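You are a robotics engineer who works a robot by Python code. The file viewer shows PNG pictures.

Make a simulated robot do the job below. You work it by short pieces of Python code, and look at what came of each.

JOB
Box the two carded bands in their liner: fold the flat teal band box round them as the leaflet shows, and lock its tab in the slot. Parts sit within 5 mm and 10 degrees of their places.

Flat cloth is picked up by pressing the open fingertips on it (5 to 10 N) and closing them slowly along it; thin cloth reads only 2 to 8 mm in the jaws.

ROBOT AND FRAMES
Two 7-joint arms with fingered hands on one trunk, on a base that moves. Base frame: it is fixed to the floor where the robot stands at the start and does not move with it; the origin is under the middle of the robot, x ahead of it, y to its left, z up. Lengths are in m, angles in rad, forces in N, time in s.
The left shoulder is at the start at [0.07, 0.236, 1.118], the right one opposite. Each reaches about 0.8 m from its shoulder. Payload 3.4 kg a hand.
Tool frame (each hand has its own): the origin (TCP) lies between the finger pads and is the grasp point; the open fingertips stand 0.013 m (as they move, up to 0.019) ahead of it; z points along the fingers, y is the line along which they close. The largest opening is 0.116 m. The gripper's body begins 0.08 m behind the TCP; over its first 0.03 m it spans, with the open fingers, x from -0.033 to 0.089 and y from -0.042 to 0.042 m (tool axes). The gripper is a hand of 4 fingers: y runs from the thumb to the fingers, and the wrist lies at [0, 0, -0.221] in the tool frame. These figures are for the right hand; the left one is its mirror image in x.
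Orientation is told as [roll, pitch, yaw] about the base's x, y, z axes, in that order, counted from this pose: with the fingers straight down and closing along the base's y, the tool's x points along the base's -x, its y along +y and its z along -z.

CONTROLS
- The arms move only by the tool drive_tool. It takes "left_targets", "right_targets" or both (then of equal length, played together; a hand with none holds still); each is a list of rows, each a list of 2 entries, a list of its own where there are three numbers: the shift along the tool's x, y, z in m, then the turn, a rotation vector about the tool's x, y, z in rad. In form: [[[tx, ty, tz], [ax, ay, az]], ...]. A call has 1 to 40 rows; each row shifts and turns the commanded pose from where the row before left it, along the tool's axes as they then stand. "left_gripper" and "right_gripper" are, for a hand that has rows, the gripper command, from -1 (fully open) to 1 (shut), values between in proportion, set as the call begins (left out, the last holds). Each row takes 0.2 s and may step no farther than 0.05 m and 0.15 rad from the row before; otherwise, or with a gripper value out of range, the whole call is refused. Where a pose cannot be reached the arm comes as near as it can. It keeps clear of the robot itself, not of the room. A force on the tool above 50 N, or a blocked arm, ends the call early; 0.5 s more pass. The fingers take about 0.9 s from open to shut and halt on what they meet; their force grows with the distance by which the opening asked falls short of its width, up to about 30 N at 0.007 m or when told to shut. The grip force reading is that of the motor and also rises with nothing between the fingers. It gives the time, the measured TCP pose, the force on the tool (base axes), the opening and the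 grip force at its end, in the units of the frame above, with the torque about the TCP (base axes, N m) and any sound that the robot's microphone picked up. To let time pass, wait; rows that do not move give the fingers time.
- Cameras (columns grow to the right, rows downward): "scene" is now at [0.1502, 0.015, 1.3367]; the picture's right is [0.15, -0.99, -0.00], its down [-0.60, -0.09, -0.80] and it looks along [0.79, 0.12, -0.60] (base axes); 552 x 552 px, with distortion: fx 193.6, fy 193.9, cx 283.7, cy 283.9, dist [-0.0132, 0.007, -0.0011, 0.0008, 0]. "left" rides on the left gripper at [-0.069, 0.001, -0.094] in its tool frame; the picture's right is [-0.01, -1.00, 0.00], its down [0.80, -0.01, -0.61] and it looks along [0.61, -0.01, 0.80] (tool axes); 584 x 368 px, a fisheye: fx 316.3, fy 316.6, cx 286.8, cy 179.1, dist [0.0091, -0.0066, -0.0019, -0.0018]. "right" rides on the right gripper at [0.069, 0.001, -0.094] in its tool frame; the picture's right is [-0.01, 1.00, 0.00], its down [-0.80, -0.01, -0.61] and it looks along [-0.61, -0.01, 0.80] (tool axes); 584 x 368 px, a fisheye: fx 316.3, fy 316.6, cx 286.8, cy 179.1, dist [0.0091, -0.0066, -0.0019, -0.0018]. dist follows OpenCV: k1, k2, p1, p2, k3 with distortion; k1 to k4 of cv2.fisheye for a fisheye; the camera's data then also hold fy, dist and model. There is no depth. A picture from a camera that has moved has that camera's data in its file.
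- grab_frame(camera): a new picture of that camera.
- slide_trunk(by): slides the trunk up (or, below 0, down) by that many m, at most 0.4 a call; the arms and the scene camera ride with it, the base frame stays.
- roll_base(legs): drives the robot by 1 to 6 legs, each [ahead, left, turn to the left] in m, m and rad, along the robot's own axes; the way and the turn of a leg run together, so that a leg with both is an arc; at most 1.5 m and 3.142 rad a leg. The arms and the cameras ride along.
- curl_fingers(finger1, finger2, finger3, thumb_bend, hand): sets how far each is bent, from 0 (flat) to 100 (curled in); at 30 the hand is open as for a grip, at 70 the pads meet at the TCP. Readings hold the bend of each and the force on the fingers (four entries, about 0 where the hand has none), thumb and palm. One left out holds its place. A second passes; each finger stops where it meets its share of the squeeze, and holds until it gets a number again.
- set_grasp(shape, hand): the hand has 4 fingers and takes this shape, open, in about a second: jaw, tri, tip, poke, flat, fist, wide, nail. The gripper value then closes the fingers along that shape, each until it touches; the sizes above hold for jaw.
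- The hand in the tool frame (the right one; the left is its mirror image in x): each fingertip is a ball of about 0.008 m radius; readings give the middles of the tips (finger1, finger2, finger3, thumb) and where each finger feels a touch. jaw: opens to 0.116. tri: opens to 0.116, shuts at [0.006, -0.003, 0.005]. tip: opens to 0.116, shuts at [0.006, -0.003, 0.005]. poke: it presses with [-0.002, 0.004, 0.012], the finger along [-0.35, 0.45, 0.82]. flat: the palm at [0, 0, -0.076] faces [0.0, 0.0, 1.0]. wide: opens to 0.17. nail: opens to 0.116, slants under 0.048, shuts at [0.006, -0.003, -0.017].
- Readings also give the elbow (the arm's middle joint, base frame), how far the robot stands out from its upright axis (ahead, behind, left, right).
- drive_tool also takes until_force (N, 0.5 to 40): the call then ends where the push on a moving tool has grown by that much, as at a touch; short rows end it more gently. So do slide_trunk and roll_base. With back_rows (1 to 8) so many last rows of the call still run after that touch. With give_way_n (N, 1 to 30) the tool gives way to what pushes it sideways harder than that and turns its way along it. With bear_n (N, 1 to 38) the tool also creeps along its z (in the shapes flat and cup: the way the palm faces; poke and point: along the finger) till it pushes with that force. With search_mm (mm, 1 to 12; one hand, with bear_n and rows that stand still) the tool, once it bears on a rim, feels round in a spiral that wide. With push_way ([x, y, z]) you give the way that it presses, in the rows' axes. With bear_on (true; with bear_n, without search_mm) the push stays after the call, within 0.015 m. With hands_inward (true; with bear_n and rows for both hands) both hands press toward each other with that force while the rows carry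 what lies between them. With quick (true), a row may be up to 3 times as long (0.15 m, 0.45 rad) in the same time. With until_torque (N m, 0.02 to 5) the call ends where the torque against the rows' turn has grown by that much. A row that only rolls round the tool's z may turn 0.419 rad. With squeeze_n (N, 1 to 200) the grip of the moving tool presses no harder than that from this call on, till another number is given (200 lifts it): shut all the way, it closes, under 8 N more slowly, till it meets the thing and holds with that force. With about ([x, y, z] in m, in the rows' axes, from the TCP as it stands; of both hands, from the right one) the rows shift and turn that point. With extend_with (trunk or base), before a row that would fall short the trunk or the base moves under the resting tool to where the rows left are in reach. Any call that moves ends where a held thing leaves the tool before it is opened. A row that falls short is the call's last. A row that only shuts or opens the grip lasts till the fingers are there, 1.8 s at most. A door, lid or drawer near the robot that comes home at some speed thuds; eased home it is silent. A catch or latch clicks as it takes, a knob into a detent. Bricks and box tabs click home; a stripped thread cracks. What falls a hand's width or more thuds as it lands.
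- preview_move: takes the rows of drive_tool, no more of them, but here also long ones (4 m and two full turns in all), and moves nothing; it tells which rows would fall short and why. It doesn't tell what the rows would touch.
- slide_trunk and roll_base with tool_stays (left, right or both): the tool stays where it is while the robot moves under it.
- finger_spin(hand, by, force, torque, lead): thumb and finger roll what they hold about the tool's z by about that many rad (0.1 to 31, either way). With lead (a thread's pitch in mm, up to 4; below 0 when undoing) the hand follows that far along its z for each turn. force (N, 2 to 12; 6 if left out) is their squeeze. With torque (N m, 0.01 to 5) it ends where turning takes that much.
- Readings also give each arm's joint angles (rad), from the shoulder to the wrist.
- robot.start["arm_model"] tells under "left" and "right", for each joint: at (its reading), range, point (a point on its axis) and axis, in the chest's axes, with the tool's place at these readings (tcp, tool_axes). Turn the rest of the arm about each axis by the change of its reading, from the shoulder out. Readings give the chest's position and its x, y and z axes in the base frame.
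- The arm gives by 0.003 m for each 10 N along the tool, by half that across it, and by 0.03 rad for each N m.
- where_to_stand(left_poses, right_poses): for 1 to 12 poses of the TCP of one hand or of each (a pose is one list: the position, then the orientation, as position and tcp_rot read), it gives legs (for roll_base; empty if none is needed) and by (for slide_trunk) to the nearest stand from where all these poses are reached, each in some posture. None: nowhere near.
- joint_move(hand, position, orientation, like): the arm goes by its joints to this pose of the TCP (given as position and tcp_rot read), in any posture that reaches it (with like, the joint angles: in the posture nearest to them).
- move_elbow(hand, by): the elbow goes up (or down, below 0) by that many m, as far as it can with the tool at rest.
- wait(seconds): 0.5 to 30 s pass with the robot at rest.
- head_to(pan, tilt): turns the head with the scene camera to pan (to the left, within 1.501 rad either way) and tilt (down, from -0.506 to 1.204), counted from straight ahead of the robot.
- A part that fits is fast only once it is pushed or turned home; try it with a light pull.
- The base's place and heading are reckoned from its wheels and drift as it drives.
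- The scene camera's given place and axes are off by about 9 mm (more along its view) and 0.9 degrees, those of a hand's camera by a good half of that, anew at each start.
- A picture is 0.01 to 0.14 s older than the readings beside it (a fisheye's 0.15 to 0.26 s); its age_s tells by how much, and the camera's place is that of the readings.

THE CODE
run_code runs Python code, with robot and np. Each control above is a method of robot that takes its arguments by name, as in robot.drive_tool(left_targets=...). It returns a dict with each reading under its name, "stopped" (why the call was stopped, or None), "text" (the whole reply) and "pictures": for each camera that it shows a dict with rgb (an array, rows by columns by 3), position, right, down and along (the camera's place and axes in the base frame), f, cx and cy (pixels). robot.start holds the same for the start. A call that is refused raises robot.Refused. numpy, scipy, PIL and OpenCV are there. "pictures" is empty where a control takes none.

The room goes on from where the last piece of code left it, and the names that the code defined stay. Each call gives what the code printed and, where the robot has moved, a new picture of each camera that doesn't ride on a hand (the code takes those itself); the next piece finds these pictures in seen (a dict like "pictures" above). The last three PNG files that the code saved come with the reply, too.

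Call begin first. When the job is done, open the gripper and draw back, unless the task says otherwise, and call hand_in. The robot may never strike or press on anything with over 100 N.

Request:
begin()

```text
The code runs in /workdir/runs/start0.
t: 0.0
left_position: [0.4872, 0.2121, 1.0501]
left_tcp_rot: [0.001, 0.002, 0.0]
left_contact_force: [0.2, -0.7, 0.1]
left_torque: [0.02, -0.03, 0.03]
left_finger_gap: 0.1158
left_finger_force: 0.0
left_shape: jaw
left_bend: [30.0, 30.0, 30.0, 30.0]
left_finger forces: [0.0, 0.1, 0.1, 0.0, 0.1, 0.0]
left_fingertips: [[-0.0195, 0.0655, 0.0048], [0.0191, 0.0659, 0.0042], [0.0187, -0.0657, 0.0049], [-0.0195, -0.0658, 0.005]]
left_joint angles: [1.628, 0.752, -1.166, 1.607, -1.508, 2.011, -0.693]
left_elbow: [0.2857, 0.4049, 1.1423]
right_position: [0.4595, -0.1657, 1.0357]
right_tcp_rot: [-0.001, 0.001, 0.001]
right_contact_force: [0.1, -0.2, -0.1]
right_torque: [0.0, 0.03, 0.02]
right_finger_gap: 0.1159
right_finger_force: 0.1
right_shape: jaw
right_bend: [30.0, 30.0, 30.0, 30.0]
right_finger forces: [0.1, 0.0, 0.1, 0.0, 0.1, 0.0]
right_fingertips: [[0.0186, 0.0655, 0.0049], [-0.0195, 0.0664, 0.0048], [-0.0188, -0.0665, 0.0054], [0.0196, -0.066, 0.0051]]
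right_joint angles: [1.553, 0.693, -1.114, 1.74, -1.506, 2.011, 2.628]
right_elbow: [0.2968, -0.3878, 1.1265]
trunk travel left (down, up): [-0.625, 0.315]
robot x, y, heading: [-0.0004, -0.0024, -0.001]
stands out: [0.583, 0.263, 0.478, 0.465]
chest position: [0.0033, -0.0006, 1.1186]
chest axes: [[1.0, 0.0, -0.0031], [0.0, 1.0, -0.0001], [0.0031, 0.0001, 1.0]]
head pan, tilt: [0.154, 0.644]
at 0 s; pictures: scene
```

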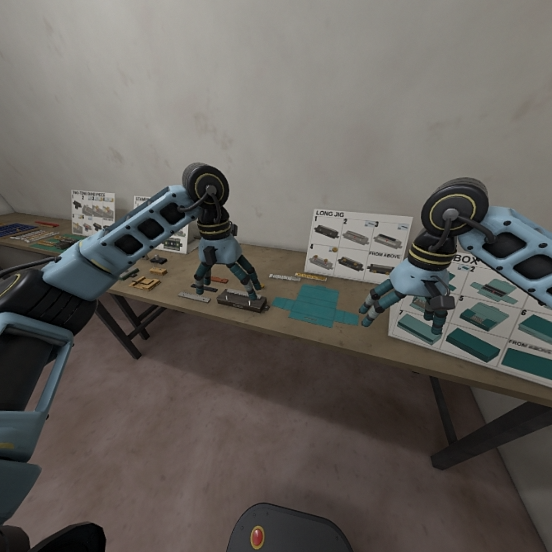

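```python
from PIL import Image
import cv2
print(robot.start.keys())
print(robot.start['arm_model'])
for c in ['left','right']:
    r=robot.grab_frame(camera=c)
    p=r['pictures'][c]
    print({k:v for k,v in p.items() if k!='rgb'})
    Image.fromarray(p['rgb']).resize((1168,736),Image.LANCZOS).save(f'{c}.png')
p=robot.start['pictures']['scene']
print({k:v for k,v in p.items() if k!='rgb'})
Image.fromarray(p['rgb']).crop((150,170,552,420)).resize((1608,1000),Image.LANCZOS).save('sc.png')
```

```text
dict_keys(['stopped', 'text', 't', 'left_position', 'left_tcp_rot', 'left_contact_force', 'left_torque', 'left_finger_gap', 'left_finger_force', 'left_shape', 'left_bend', 'left_finger forces', 'left_fingertips', 'left_joint angles', 'left_elbow', 'right_position', 'right_tcp_rot', 'right_contact_force', 'right_torque', 'right_finger_gap', 'right_finger_force', 'right_shape', 'right_bend', 'right_finger forces', 'right_fingertips', 'right_joint angles', 'right_elbow', 'trunk travel left (down, up)', 'robot x, y, heading', 'stands out', 'chest position', 'chest axes', 'head pan, tilt', 'pictures', 'arm_model'])
{'left': {'at': [1.62926, 0.75171, -1.1664, 1.60692, -1.50796, 2.01132, -0.69255], 'range': [[-1.15192, 2.96706], [-0.40143, 2.56563], [-2.56563, 2.56563], [0.03491, 2.51327], [-2.86234, 2.86234], [-2.00713, 2.00713], [-3.00197, 3.00197]], 'point': [[0.0666, 0.169, 0.0003], [0.0666, 0.2359, 0.0003], [0.1264, 0.292, 0.004], [0.2833, 0.4034, 0.025], [0.3607, 0.3547, 0.0684], [0.4795, 0.2111, 0.157], [0.4798, 0.2111, 0.102]], 'axis': [[0.0, -1.0, -0.0001], [-0.0614, -0.0001, 0.9981], [-0.7292, -0.6828, -0.045], [0.3246, -0.2873, -0.9011], [-0.5756, 0.696, -0.4293], [0.7694, 0.6387, 0.0038], [-0.005, 0.0, 1.0]], 'slides': [False, False, False, False, False, False, False],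 'tcp': [0.4806, 0.2111, -0.0644], 'tool_axes': [[-1.0, -0.0002, -0.005], [-0.0002, 1.0, 0.0], [0.005, 0.0, -1.0]]}, 'right': {'at': [1.55422, 0.69359, -1.11422, 1.74009, -1.50657, 2.01114, 2.62829], 'range': [[-1.15192, 2.96706], [-0.40143, 2.56563], [-2.56563, 2.56563], [0.03491, 2.51327], [-2.86234, 2.86234], [-2.00713, 2.00713], [-3.00197, 3.00197]], 'point': [[0.0666, -0.1693, 0.0003], [0.0666, -0.2362, 0.0003], [0.1296, -0.2887, -0.0006], [0.2935, -0.3913, 0.0098], [0.3609, -0.3295, 0.0532], [0.4521, -0.1669, 0.1417], [0.4524, -0.1669, 0.0867]], 'axis': [[0.0, -1.0, -0.0001], [-0.0136, 0.0001, -0.9999], [0.7688, -0.6394, -0.0105], [-0.2696, -0.3391, 0.9013], [0.4419, 0.788, 0.4286], [-0.8711, 0.4911, -0.0046], [0.0053, 0.0, -1.0]], 'slides': [False, False, False, False, False, False, False], 'tcp': [0.4533, -0.1669, -0.0797], 'tool_axes': [[-1.0, 0.0001, -0.0053], [0.0001, 1.0, 0.0], [0.0053, 0.0, -1.0]]}}
{'position': array([0.5572, 0.2121, 1.1451]), 'right': array([ 0.0102, -1.    ,  0.0013]), 'down': array([-0.7942, -0.0072,  0.6076]), 'along': array([-0.6075, -0.0072, -0.7943]), 'f': 316.3, 'cx': 286.8, 'cy': 179.1, 'fy': 316.6, 'dist': array([ 0.0091, -0.0066, -0.0019, -0.0018]), 'model': 'fisheye', 'age_s': 0.226}
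{'position': array([ 0.3902, -0.1666,  1.1297]), 'right': array([ 8.5e-03,  1.0e+00, -6.0e-04]), 'down': array([ 0.7946, -0.0064,  0.6072]), 'along': array([ 0.6072, -0.0056, -0.7946]), 'f': 316.3, 'cx': 286.8, 'cy': 179.1, 'fy': 316.6, 'dist': array([ 0.0091, -0.0066, -0.0019, -0.0018]), 'model': 'fisheye', 'age_s': 0.176}
{'position': array([0.1502, 0.015 , 1.3367]), 'right': array([ 1.534e-01, -9.882e-01, -3.000e-04]), 'down': array([-0.5952, -0.0921, -0.7983]), 'along': array([ 0.7888,  0.1227, -0.6023]), 'f': 193.6, 'cx': 283.7, 'cy': 283.9, 'fy': 193.9, 'dist': array([-0.0132,  0.007 , -0.0011,  0.0008,  0.    ]), 'model': 'radial', 'age_s': 0.025}
at 0 s; pictures: left.png, right.png, sc.png
```

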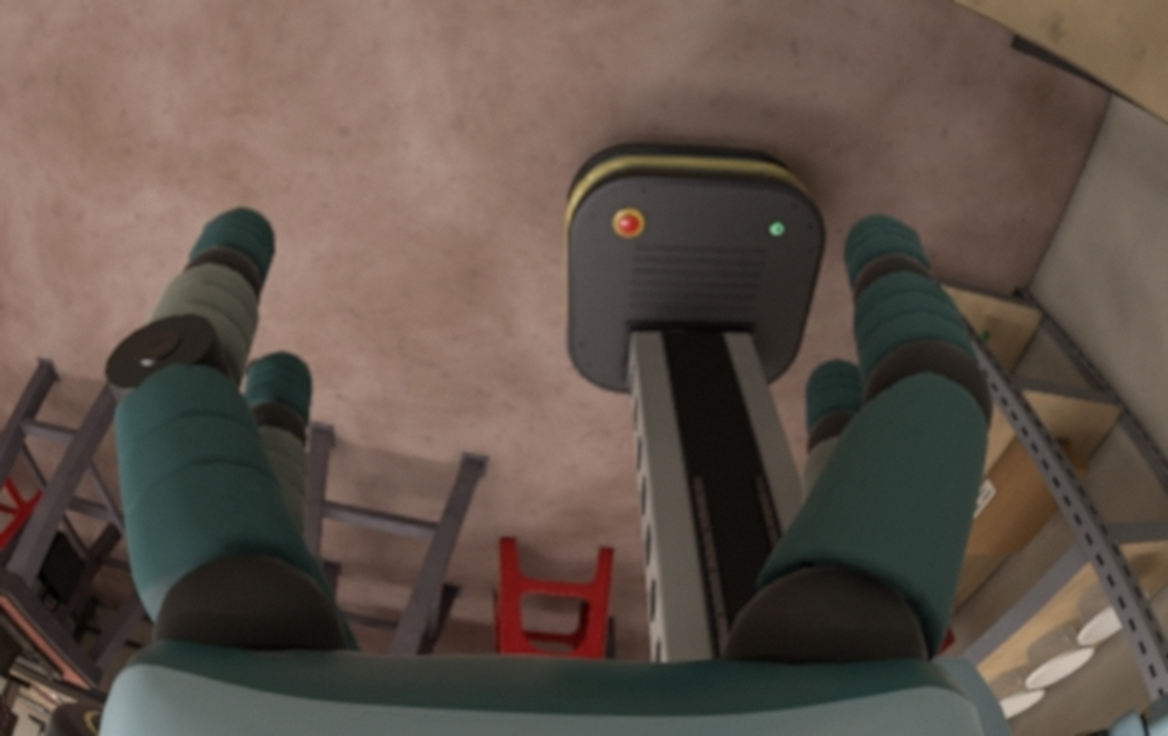

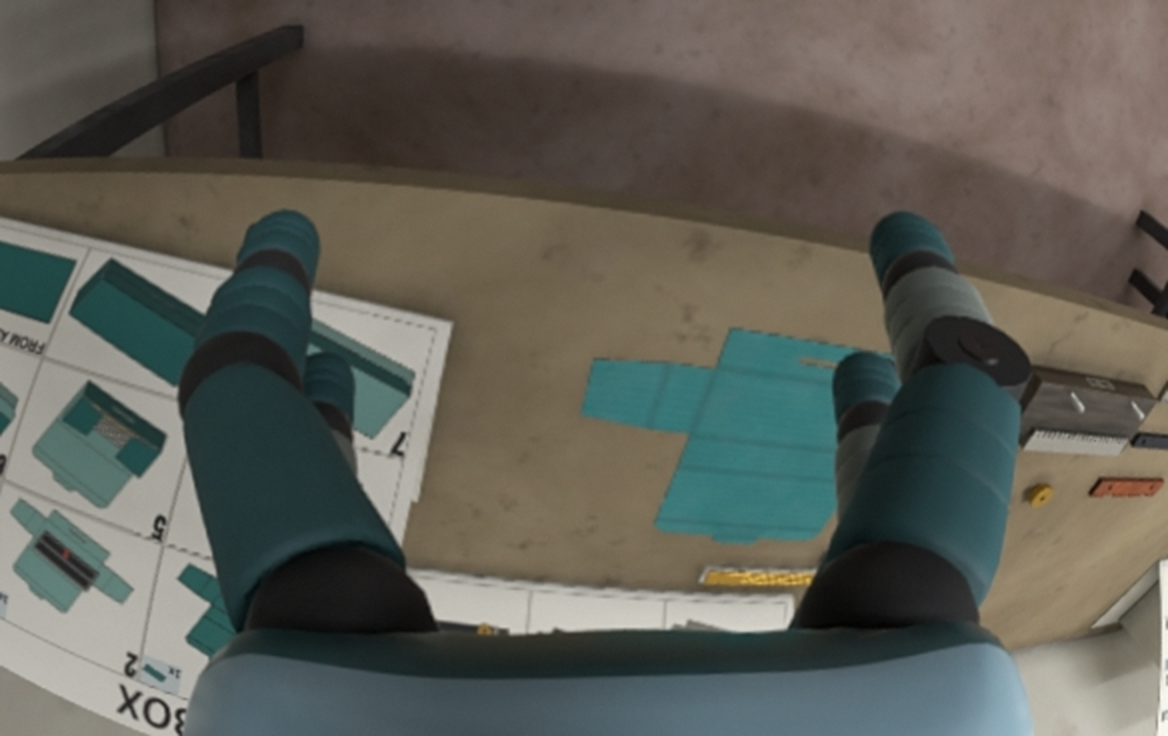

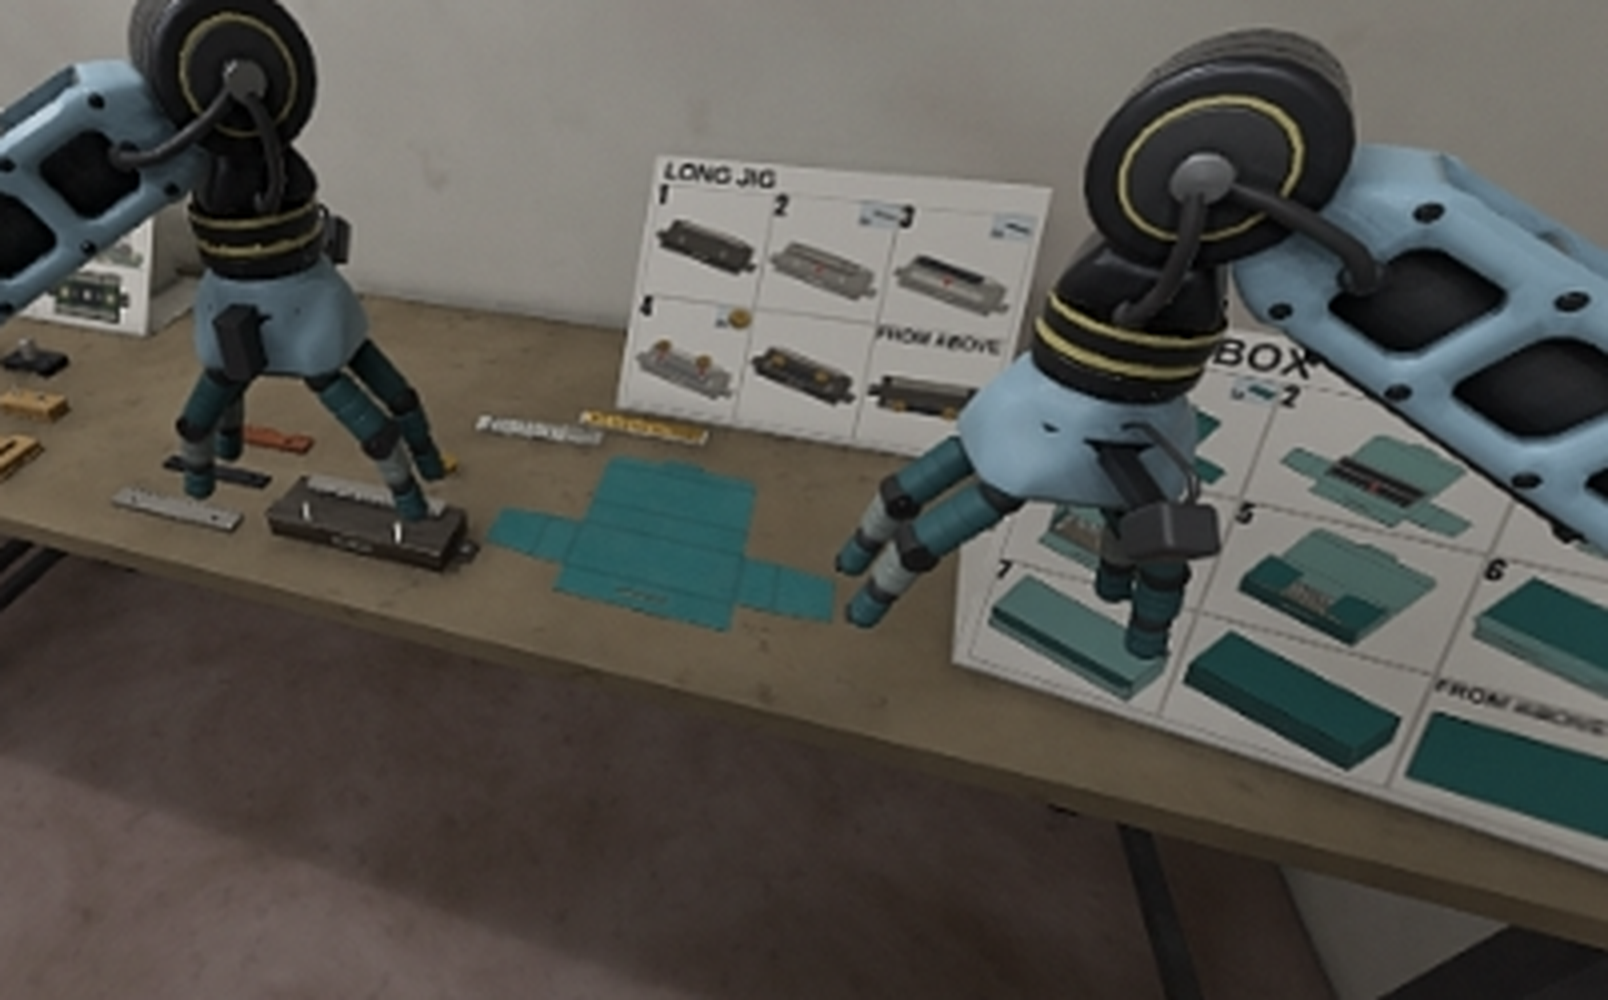

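```python
src = r'''
import numpy as np, cv2, time
from PIL import Image, ImageDraw
from scipy.spatial.transform import Rotation as Rot
R0=np.diag([-1.,1,-1])
def rpy2R(r): return Rot.from_euler('xyz',r).as_matrix()@R0
def R2rpy(R): return Rot.from_matrix(R@R0.T).as_euler('xyz')
def Kd(p):
    K=np.array([[p['f'],0,p['cx']],[0,p['fy'],p['cy']],[0,0,1.]])
    return K,np.array(p['dist'],float)
def camR(p): return np.array([p['right'],p['down'],p['along']],float).T
def ray(p,uv):
    K,d=Kd(p); uv=np.array(uv,float).reshape(-1,1,2)
    if p['model']=='fisheye': n=cv2.fisheye.undistortPoints(uv,K,d.reshape(4,1))
    else: n=cv2.undistortPoints(uv,K,d)
    n=n.reshape(-1,2); v=np.c_[n,np.ones(len(n))]@camR(p).T
    v/=np.linalg.norm(v,axis=1)[:,None]
    return v[0] if len(v)==1 else v
def proj(p,P):
    K,d=Kd(p); P=np.array(P,float).reshape(-1,3)
    c=(P-np.array(p['position']))@camR(p)
    if p['model']=='fisheye':
        r=np.hypot(c[:,0],c[:,1])+1e-12; th=np.arctan2(r,c[:,2])
        td=th*(1+d[0]*th**2+d[1]*th**4+d[2]*th**6+d[3]*th**8)
        uv=np.c_[K[0,0]*td*c[:,0]/r+K[0,2],K[1,1]*td*c[:,1]/r+K[1,2]]
    else:
        uv=cv2.projectPoints(c,np.zeros(3),np.zeros(3),K,d)[0].reshape(-1,2)
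    return uv
def onz(p,uv,z):
    v=ray(p,uv); o=np.array(p['position'])
    if v.ndim==1: return o+v*(z-o[2])/v[2]
    return o+v*((z-o[2])/v[:,2])[:,None]
def tri(obs):
    A=np.zeros((3,3));b=np.zeros(3)
    for p,uv in obs:
        v=ray(p,uv);M=np.eye(3)-np.outer(v,v);A+=M;b+=M@np.array(p['position'])
    X=np.linalg.solve(A,b)
    return X,[float(np.linalg.norm(proj(p,X)[0]-uv)) for p,uv in obs]
'''
open('h.py','w').write(src); exec(src)
pr=robot.grab_frame(camera='right')['pictures']['right']; ps=robot.start['pictures']['scene']
def S(u,v): return (150+u/4-.375,170+v/4-.375)
def H(u,v): return (u/2-.25,v/2-.25)
for a,b in [((729,630),(729,328)),((834,582),(582,413)),((756,482),(655,522)),((953,663),(453,321))]:
    print(tri([(ps,S(*a)),(pr,H(*b))]))
```

```text
(array([ 0.59638445, -0.07811683,  0.83321681]), [0.34715182051589777, 0.975128511648657])
(array([ 0.64092703, -0.16384624,  0.85680591]), [0.546212882683289, 1.5601987551091052])
(array([ 0.77344945, -0.10928753,  0.84421181]), [2.200395832859783, 5.8029113551209415])
(array([ 0.55509002, -0.22850569,  0.87820897]), [1.44026797285936, 3.8898233544057024])
at 0 s; pictures: none, as the robot has not moved
```

```python
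src2 = r'''
ST={'r':None}
def upd(r):
    if r.get('left_position') is not None: ST['r']=r
    return r
def pose(h):
    r=ST['r']; return np.array(r[h+'_position'],float),rpy2R(r[h+'_tcp_rot'])
def rows_between(p0,Ra,p1,Rb,step=0.03,astep=0.12,n=None):
    rv=Rot.from_matrix(Ra.T@Rb).as_rotvec()
    if n is None: n=int(max(1,np.ceil(np.linalg.norm(p1-p0)/step),np.ceil(np.linalg.norm(rv)/astep)))
    rows=[];R=Ra
    for i in range(n):
        rows.append([(R.T@((p1-p0)/n)).tolist(),(rv/n).tolist()])
        R=R@Rot.from_rotvec(rv/n).as_matrix()
    return rows
def path_rows(h,pts,step=0.03,astep=0.12,start=None):
    p0,Ra=pose(h) if start is None else start
    rows=[]
    for p1,Rb in pts:
        p1=np.array(p1,float)
        if Rb is None: Rb=Ra
        rows+=rows_between(p0,Ra,p1,Rb,step,astep); p0,Ra=p1,Rb
    return rows
def brief(r,hs=('left','right')):
    if r.get('stopped'): print('STOPPED:',r['stopped'])
    for h in hs:
        print(h,'p',np.round(r[h+'_position'],4).tolist(),'rpy',r[h+'_tcp_rot'],'F',r[h+'_contact_force'],'gap',r[h+'_finger_gap'],'ff',r[h+'_finger forces'])
    for k in r:
        if 'sound' in k: print(k,r[k])
def go(h,p,R=None,step=0.03,astep=0.12,grip=None,q=False,**kw):
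    return gop(h,[(p,R)],step,astep,grip,q,**kw)
def gop(h,pts,step=0.03,astep=0.12,grip=None,q=False,**kw):
    rows=path_rows(h,pts,step,astep)
    while rows:
        a={h+'_targets':rows[:40]}; rows=rows[40:]
        if grip is not None: a[h+'_gripper']=grip
        r=upd(robot.drive_tool(**a,**kw))
        if r['stopped']: break
    if not q or r['stopped']: brief(r,(h,))
    return r
def prev(h,pts,start=None):
    rows=path_rows(h,pts,0.1,0.4,start)
    return robot.preview_move(**{h+'_targets':rows})['text']
def grab(c):
    return robot.grab_frame(camera=c)['pictures'][c]
def save(p,name,sc=2,box=None,rot=0):
    im=Image.fromarray(p['rgb'])
    if box: im=im.crop(box)
    im=im.resize((int(im.width*sc),int(im.height*sc)),Image.LANCZOS)
    if rot: im=im.rotate(rot,expand=True)
    im.save(name+'.png')
def avg(c,n=3):
    ps=[grab(c) for i in range(n)]
    p=dict(ps[-1]); p['rgb']=np.mean([q['rgb'].astype(float) for q in ps],0).round().astype(np.uint8); return p
'''
open('h2.py','w').write(src2); exec(src2)
upd(robot.start)
print(prev('right',[([0.46,-0.36,1.08],rpy2R([0,-0.15,-0.2]))]))
r=go('right',[0.46,-0.36,1.08],rpy2R([0,-0.15,-0.2]))
print(r['text'])
p=grab('right'); save(p,'right',2.5,rot=180)
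```

```text
every row is in reach
right fingertips at the last pose, as now bent (base frame): [[0.454, -0.293, 1.073], [0.491, -0.3, 1.078], [0.465, -0.43, 1.078], [0.428, -0.422, 1.072]]
right p [0.4595, -0.3608, 1.0792] rpy [0.005, -0.153, -0.2] F [-0.1, -0.1, -0.3] gap 0.1159 ff [0.0, 0.1, 0.0, 0.0, 0.0, 0.0]
t: 3.0
left_position: [0.4876, 0.2106, 1.0507]
left_tcp_rot: [0.001, 0.002, 0.0]
left_contact_force: [1.0, 0.5, 0.7]
left_torque: [-0.05, 0.0, 0.0]
left_finger_gap: 0.1158
left_finger_force: 0.1
left_shape: jaw
left_bend: [30.0, 30.0, 30.0, 30.0]
left_finger forces: [0.1, 0.1, 0.1, 0.1, 0.0, 0.0]
left_fingertips: [[-0.0195, 0.0655, 0.0048], [0.0191, 0.0659, 0.0042], [0.0187, -0.0657, 0.0049], [-0.0195, -0.0658, 0.005]]
left_joint angles: [1.627, 0.75, -1.166, 1.606, -1.51, 2.011, -0.695]
left_elbow: [0.2861, 0.4033, 1.1441]
right_position: [0.4595, -0.3608, 1.0792]
right_tcp_rot: [0.005, -0.153, -0.2]
right_contact_force: [-0.1, -0.1, -0.3]
right_torque: [-0.02, 0.0, 0.0]
right_finger_gap: 0.1159
right_finger_force: 0.1
right_shape: jaw
right_bend: [30.0, 30.0, 30.0, 30.0]
right_finger forces: [0.0, 0.1, 0.0, 0.0, 0.0, 0.0]
right_fingertips: [[0.0186, 0.0655, 0.0049], [-0.0195, 0.0664, 0.0048], [-0.0188, -0.0665, 0.0054], [0.0196, -0.066, 0.0051]]
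right_joint angles: [1.855, 1.22, -1.347, 1.759, -1.48, 1.916, 2.325]
right_elbow: [0.1822, -0.4839, 1.1605]
right joints allow a turn about the tool's z of: [0.698, -5.236]
trunk travel left (down, up): [-0.625, 0.315]
robot x, y, heading: [-0.0004, -0.0024, -0.001]
stands out: [0.583, 0.263, 0.477, 0.55]
chest position: [0.0025, 0.0001, 1.1195]
chest axes: [[1.0, 0.0, -0.0027], [0.0, 1.0, 0.0005], [0.0027, -0.0005, 1.0]]
head pan, tilt: [0.154, 0.644]
at 3 s; pictures: scene, right.png
```

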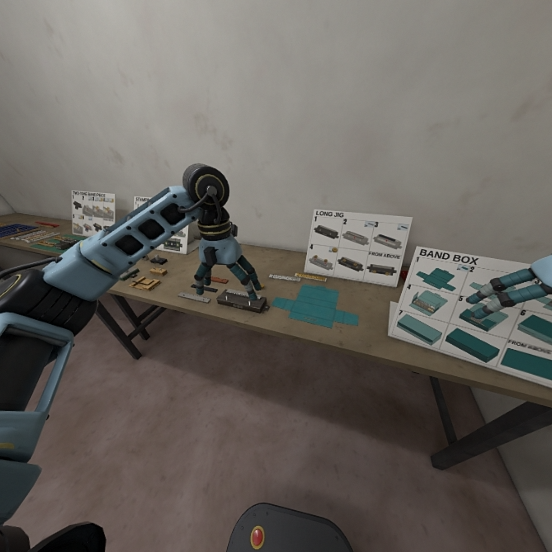

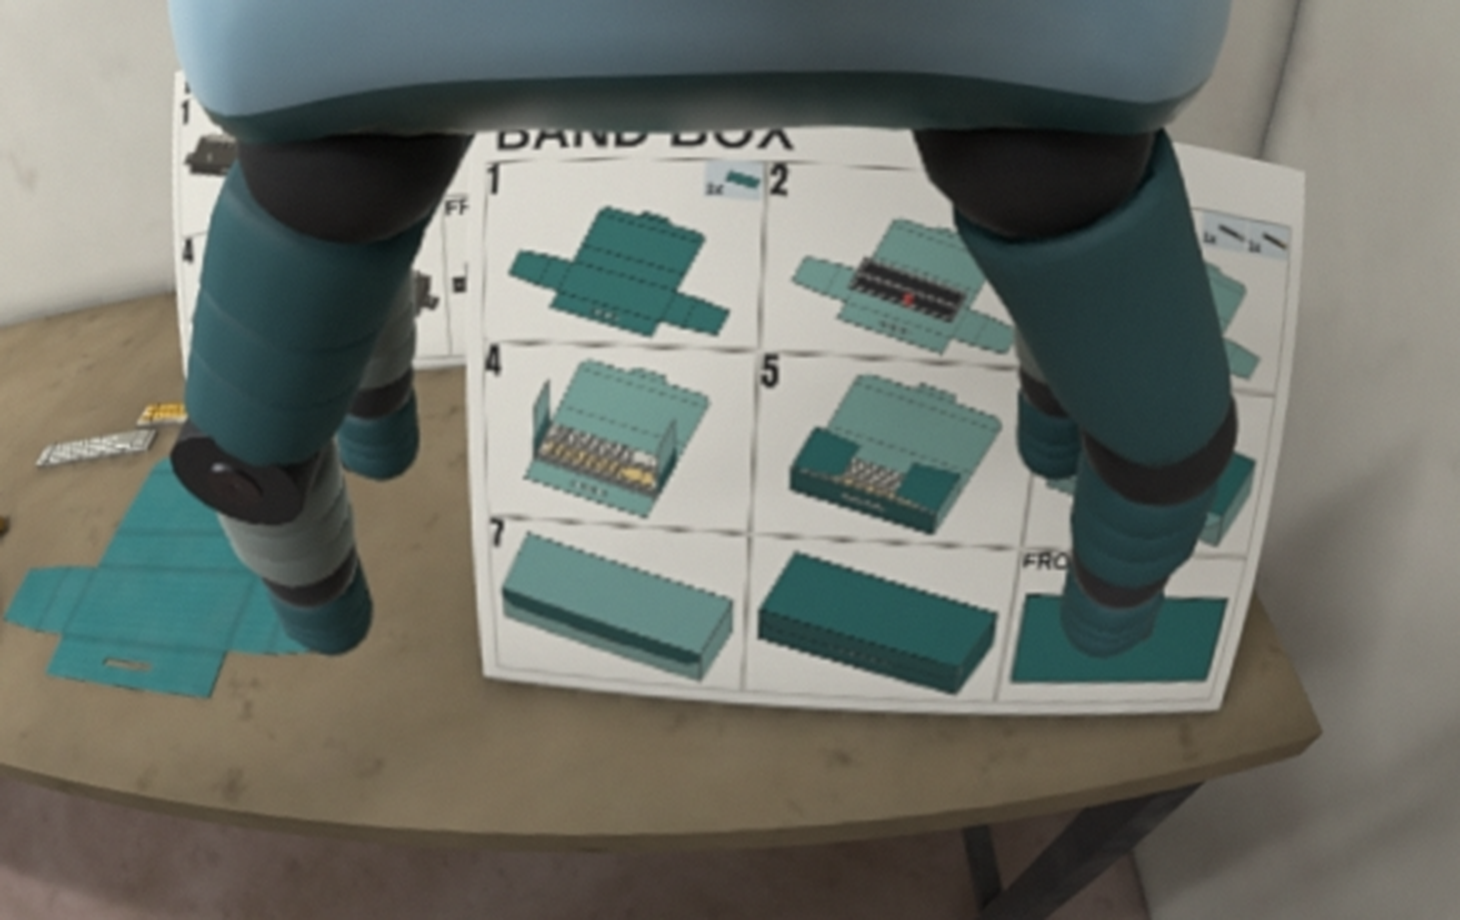

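```python
r=upd(robot.set_grasp(shape='wide',hand='right'))
r=go('right',[0.50,-0.40,1.06],rpy2R([0,-0.3,-0.2]))
p=avg('right'); save(p,'right',2.5,rot=180); pl1=p
```

```text
right p [0.4993, -0.402, 1.0609] rpy [-0.005, -0.291, -0.198] F [-0.2, -0.3, -0.9] gap 0.1698 ff [0.1, 0.1, 0.1, 0.0, 0.1, 0.0]
at 5 s; pictures: scene, right.png
```

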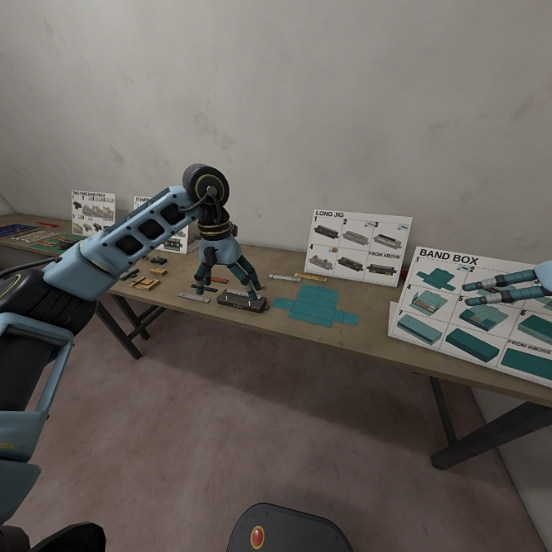

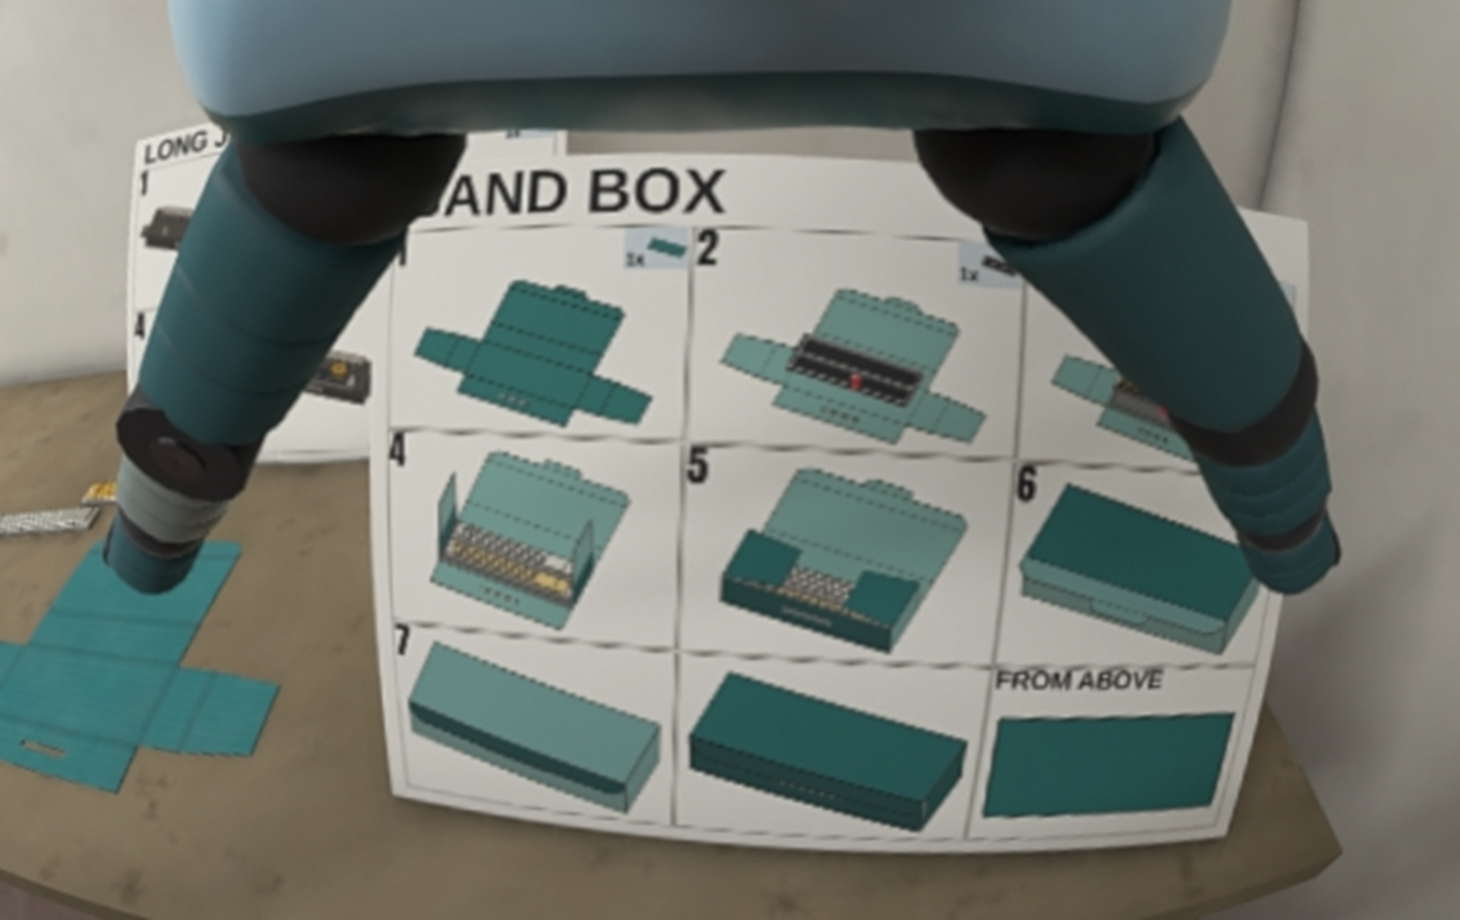

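```python
def HR(u,v,sc=2.5): return (583-((u+.5)/sc-.5),367-((v+.5)/sc-.5))
ps=seen['scene']
save(ps,'sc',6,(380,230,552,400))
for a,b in [((388.5,335.5),(393,796))]:
    print(tri([(ps,a),(pl1,HR(*b))]))
r=go('right',[0.47,-0.52,1.06],rpy2R([0,-0.3,-0.2]))
pl2=avg('right'); save(pl2,'right',2.5,rot=180)
```

```text
(array([ 0.605556  , -0.26396854,  0.82049366]), [0.8773971248254601, 2.34180783484216])
right p [0.4696, -0.5193, 1.0586] rpy [0.001, -0.303, -0.197] F [0.0, -0.3, 0.8] gap 0.1698 ff [0.0, 0.0, 0.0, 0.0, 0.1, 0.0]
at 7 s; pictures: scene, sc.png, right.png
```

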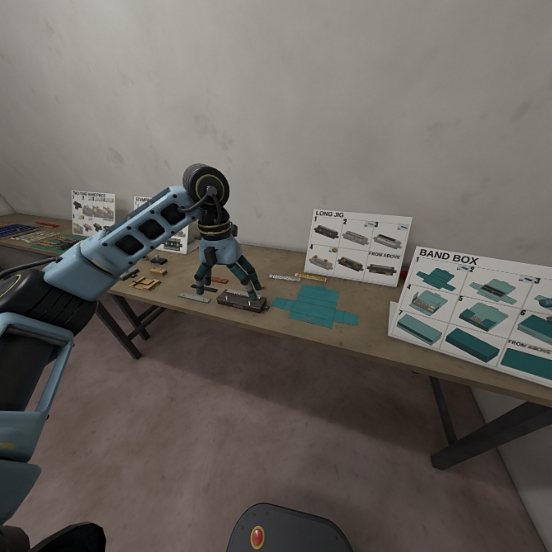

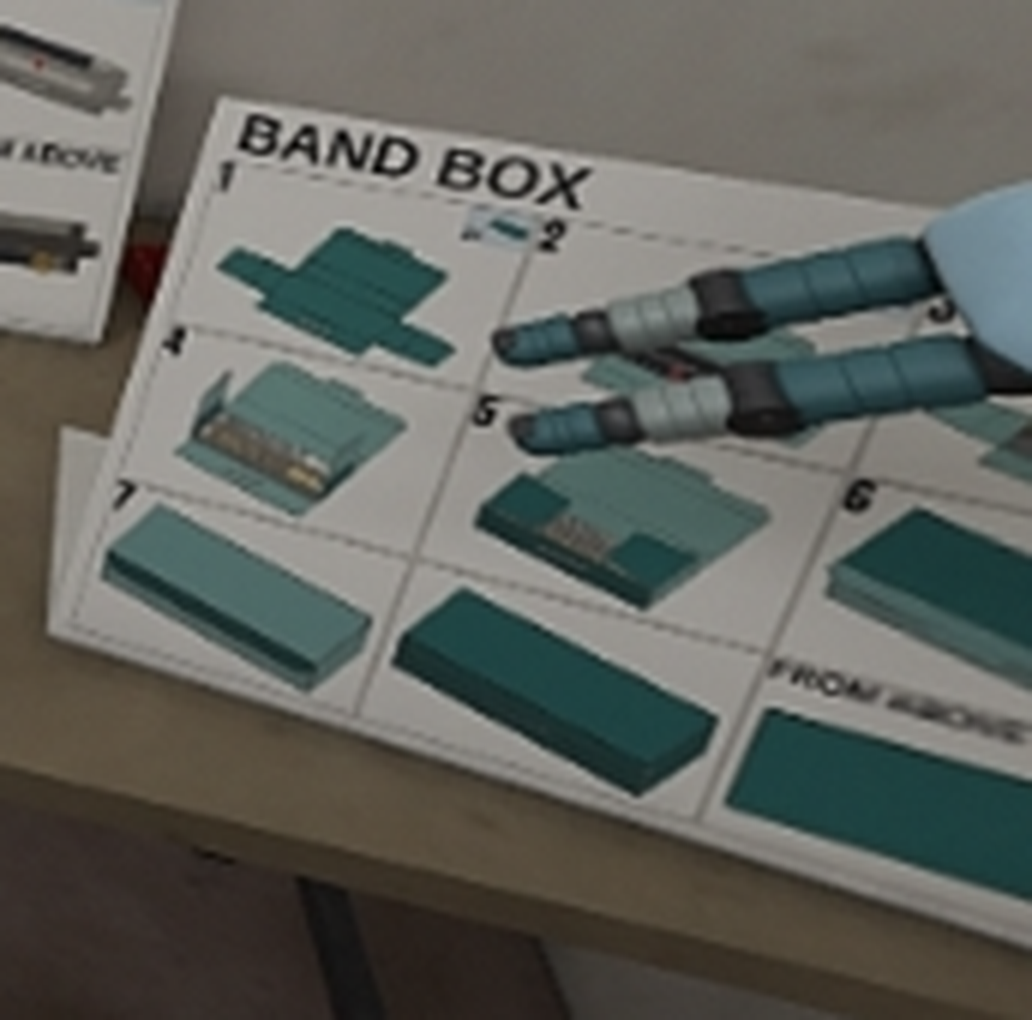

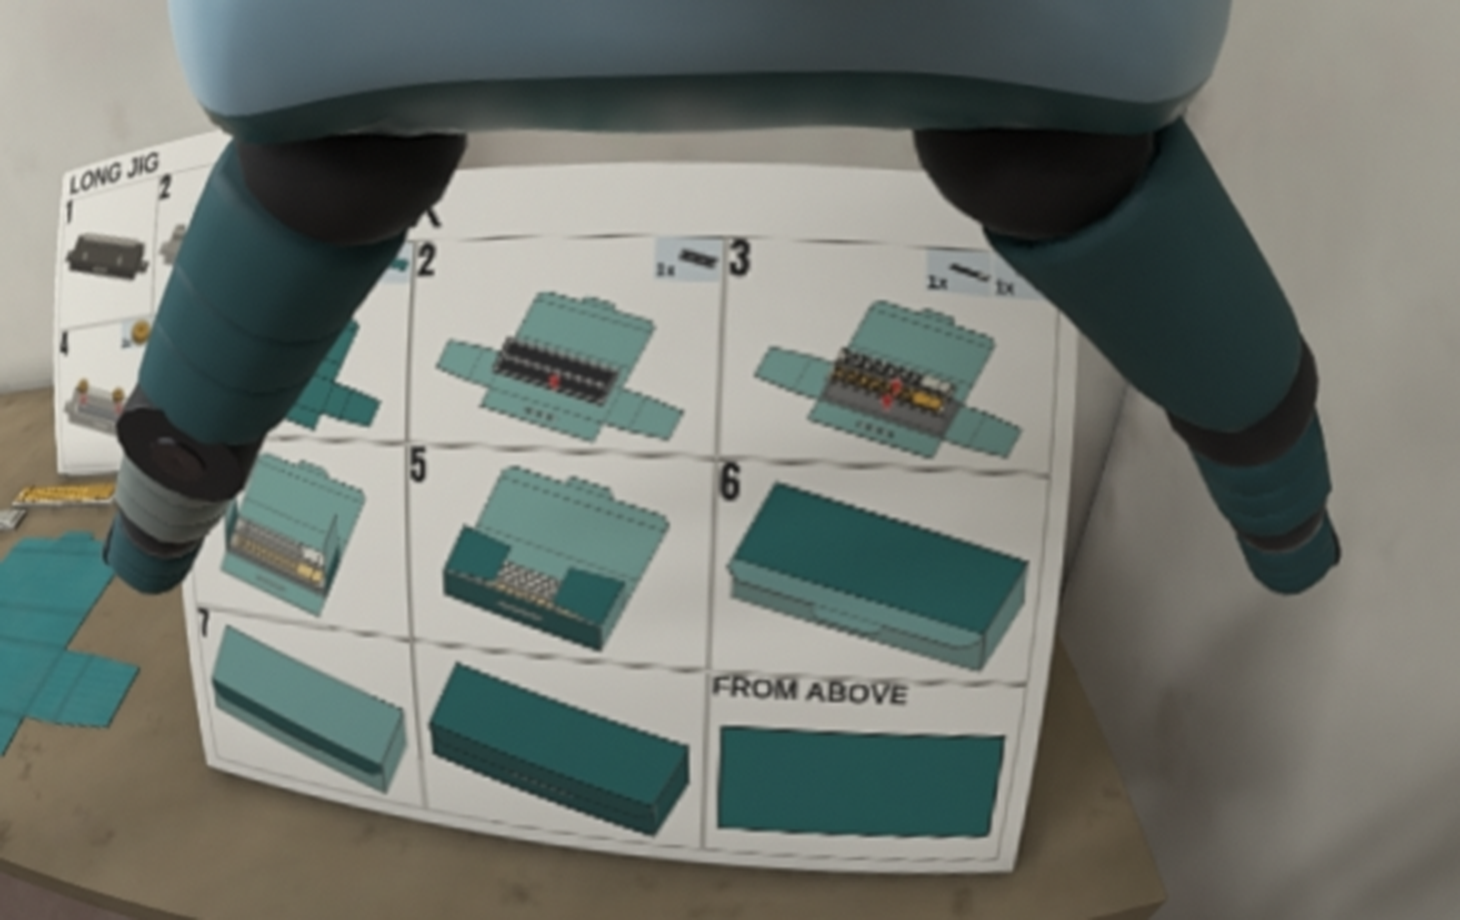

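```python
G={}
for n,a,b in [('bl',(393,796),(209,765)),('br',(1226,836),(1013,871)),('g11',(683,442),(408,443)),('g21',(676,651),(412,640)),('g12',(1013,457),(716,457)),('g22',(994,667),(708,669)),('g01',(695,228),(414,240))]:
    G[n],e=tri([(pl1,HR(*a)),(pl2,HR(*b))]); print(n,G[n].round(3),np.round(e,1))
P=np.array(list(G.values())); c=P.mean(0); u,s,vt=np.linalg.svd(P-c); nrm=vt[2]*np.sign(vt[2][2]); print(c,nrm,s)
```

```text
bl [ 0.622 -0.254  0.799] [0.6 0.5]
br [ 0.502 -0.652  0.798] [1.  1.2]
g11 [ 0.668 -0.416  0.955] [0.9 0.8]
g21 [ 0.626 -0.403  0.879] [1.  0.9]
g12 [ 0.629 -0.543  0.955] [1.4 1.5]
g22 [ 0.586 -0.53   0.881] [0.5 0.5]
g01 [ 0.703 -0.428  1.032] [0.3 0.2]
[ 0.61929114 -0.460913    0.89987326] [-0.83518186  0.25230667  0.48868456] [0.3308977  0.23868576 0.00457235]
at 7 s; pictures: none, as the robot has not moved
```

```python
CAM={'right':np.array([0.069,0.001,-0.094]),'left':np.array([-0.069,0.001,-0.094])}
def look_pose(h,target,R,d):
    al=np.array([-0.61 if h=='right' else 0.61,0,0.795]); al/=np.linalg.norm(al)
    cam=np.array(target)-d*(R@al)
    return cam-R@CAM[h]
Rl=rpy2R([0,-0.41,-0.29])
ex=(G['g12']-G['g11']); ey=(G['g21']-G['g11'])
def panel(i): 
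    r_,c_=divmod(i-1,3); return G['g11']+ex*(c_-.5)+ey*(r_-.5)
LP={}
for i in [3,2,6]:
    t=look_pose('right',panel(i),Rl,0.185)
    r=go('right',t,Rl)
    LP[i]=avg('right',4); save(LP[i],f'p{i}',4,(140,90,440,290),180)
```

```text
right p [0.5708, -0.5975, 1.0239] rpy [0.0, -0.413, -0.296] F [0.0, -0.5, -0.9] gap 0.1698 ff [0.1, 0.0, 0.1, 0.0, 0.0, 0.0]
right p [0.6118, -0.4698, 1.026] rpy [0.0, -0.413, -0.296] F [0.2, 0.4, 0.1] gap 0.1698 ff [0.0, 0.0, 0.0, 0.0, 0.2, 0.1]
right p [0.5314, -0.5838, 0.9456] rpy [0.003, -0.411, -0.287] F [0.4, 0.2, 0.9] gap 0.1698 ff [0.0, 0.1, 0.0, 0.0, 0.1, 0.1]
at 12 s; pictures: scene, p3.png, p2.png, p6.png
```

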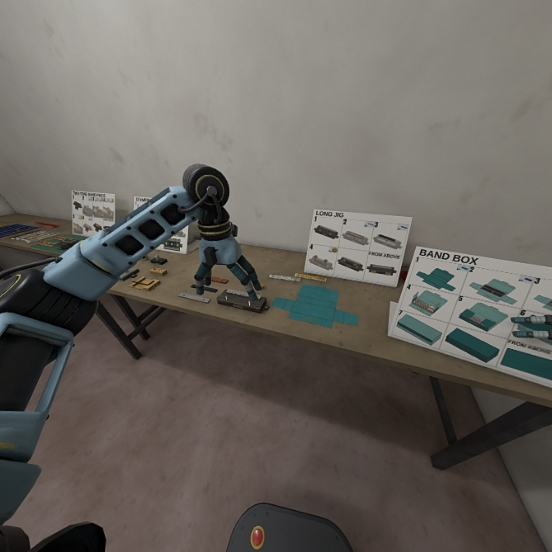

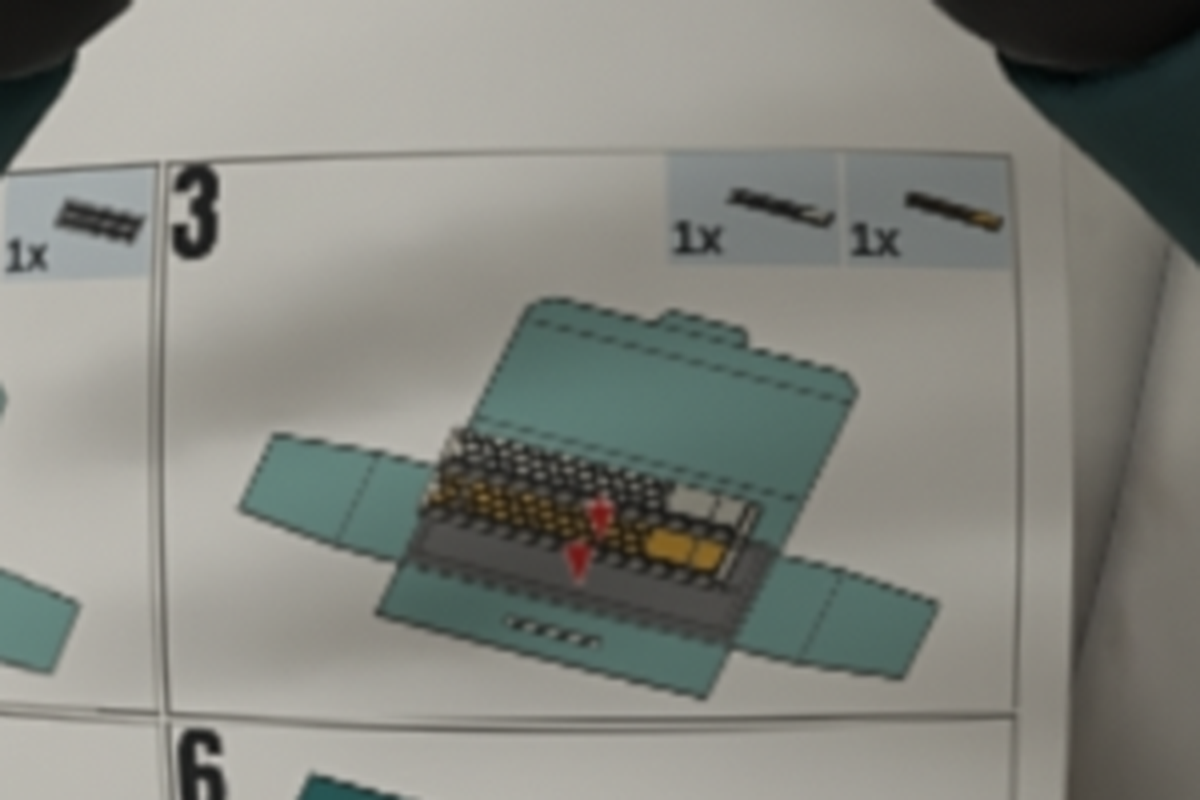

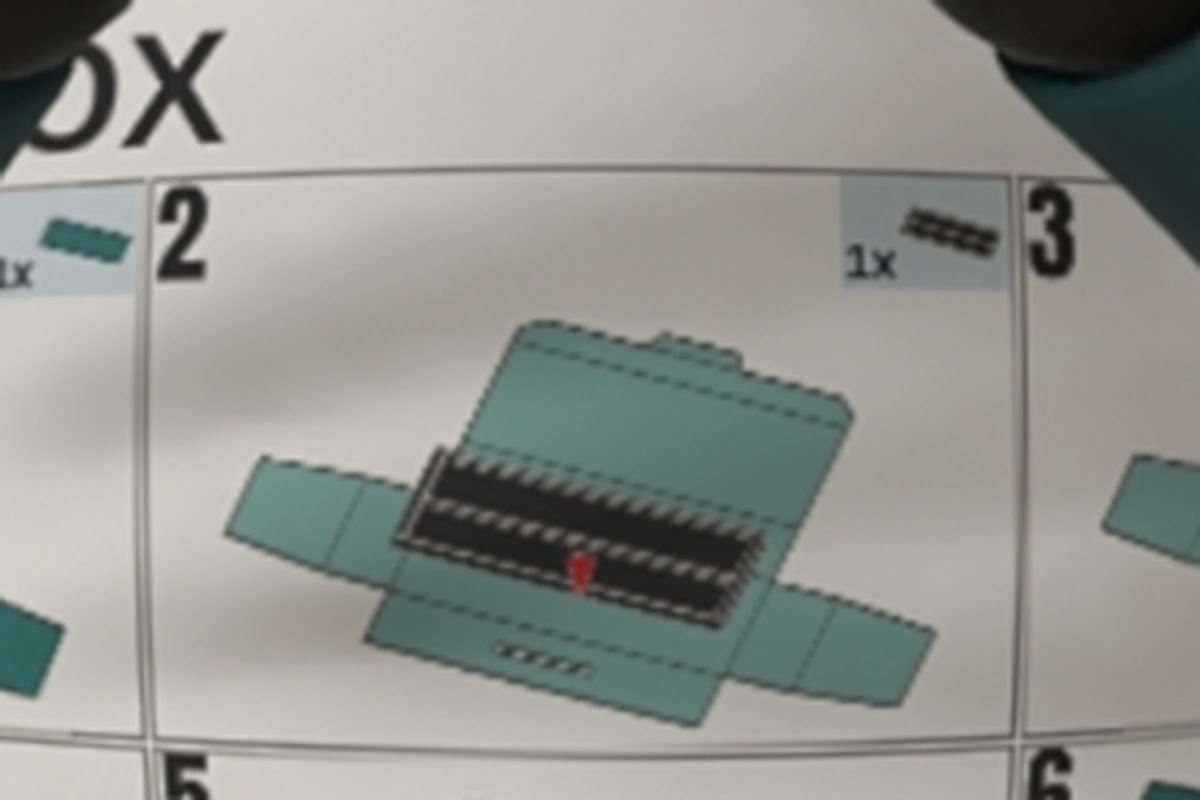

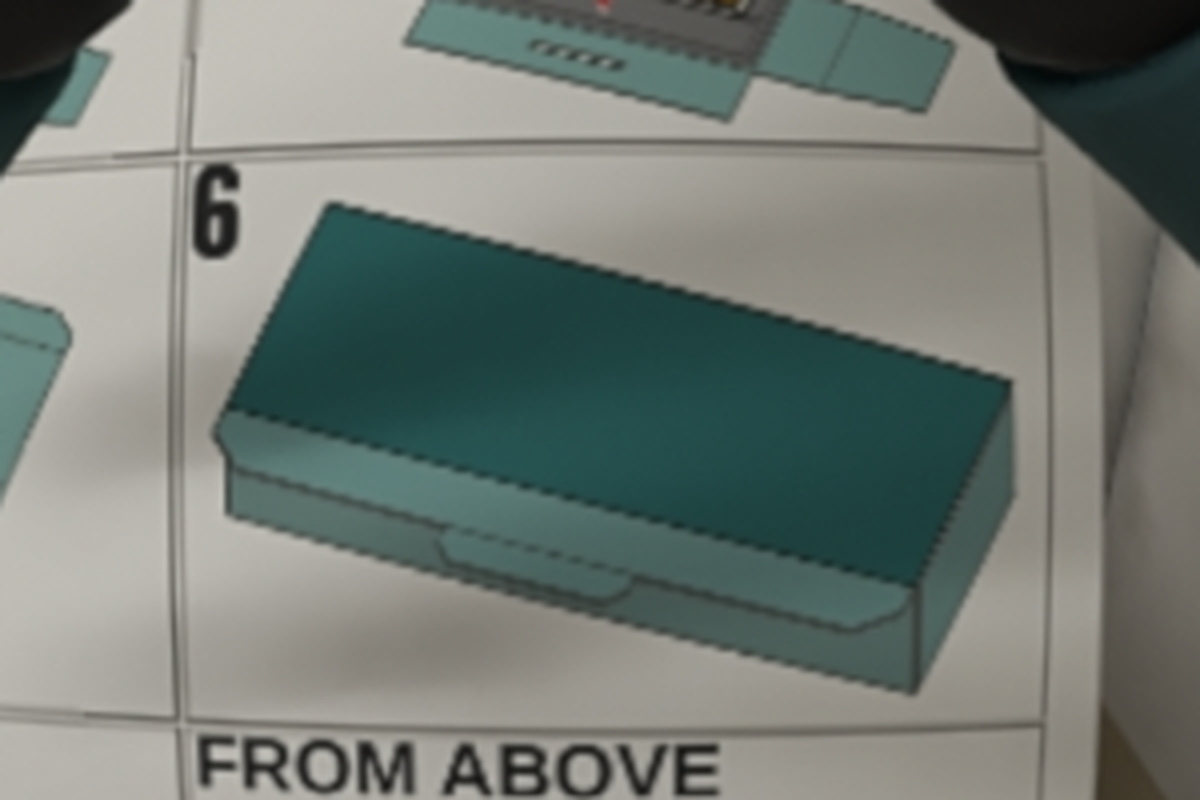

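```python
for i in [5,4,7]:
    t=look_pose('right',panel(i),Rl,0.185)
    r=go('right',t,Rl)
    LP[i]=avg('right',4); save(LP[i],f'p{i}',4,(140,90,440,290),180)
```

```text
right p [0.5694, -0.4571, 0.9489] rpy [-0.003, -0.404, -0.286] F [-0.8, 0.9, -0.4] gap 0.1698 ff [0.0, 0.1, 0.1, 0.1, 0.0, 0.0]
right p [0.6056, -0.329, 0.9503] rpy [0.0, -0.41, -0.289] F [-0.2, 0.0, 0.0] gap 0.1698 ff [0.0, 0.0, 0.1, 0.1, 0.1, 0.1]
right p [0.565, -0.3149, 0.8714] rpy [0.001, -0.412, -0.288] F [-0.6, 1.3, -0.8] gap 0.1698 ff [0.1, 0.1, 0.0, 0.1, 0.0, 0.0]
at 16 s; pictures: scene, p5.png, p4.png, p7.png
```

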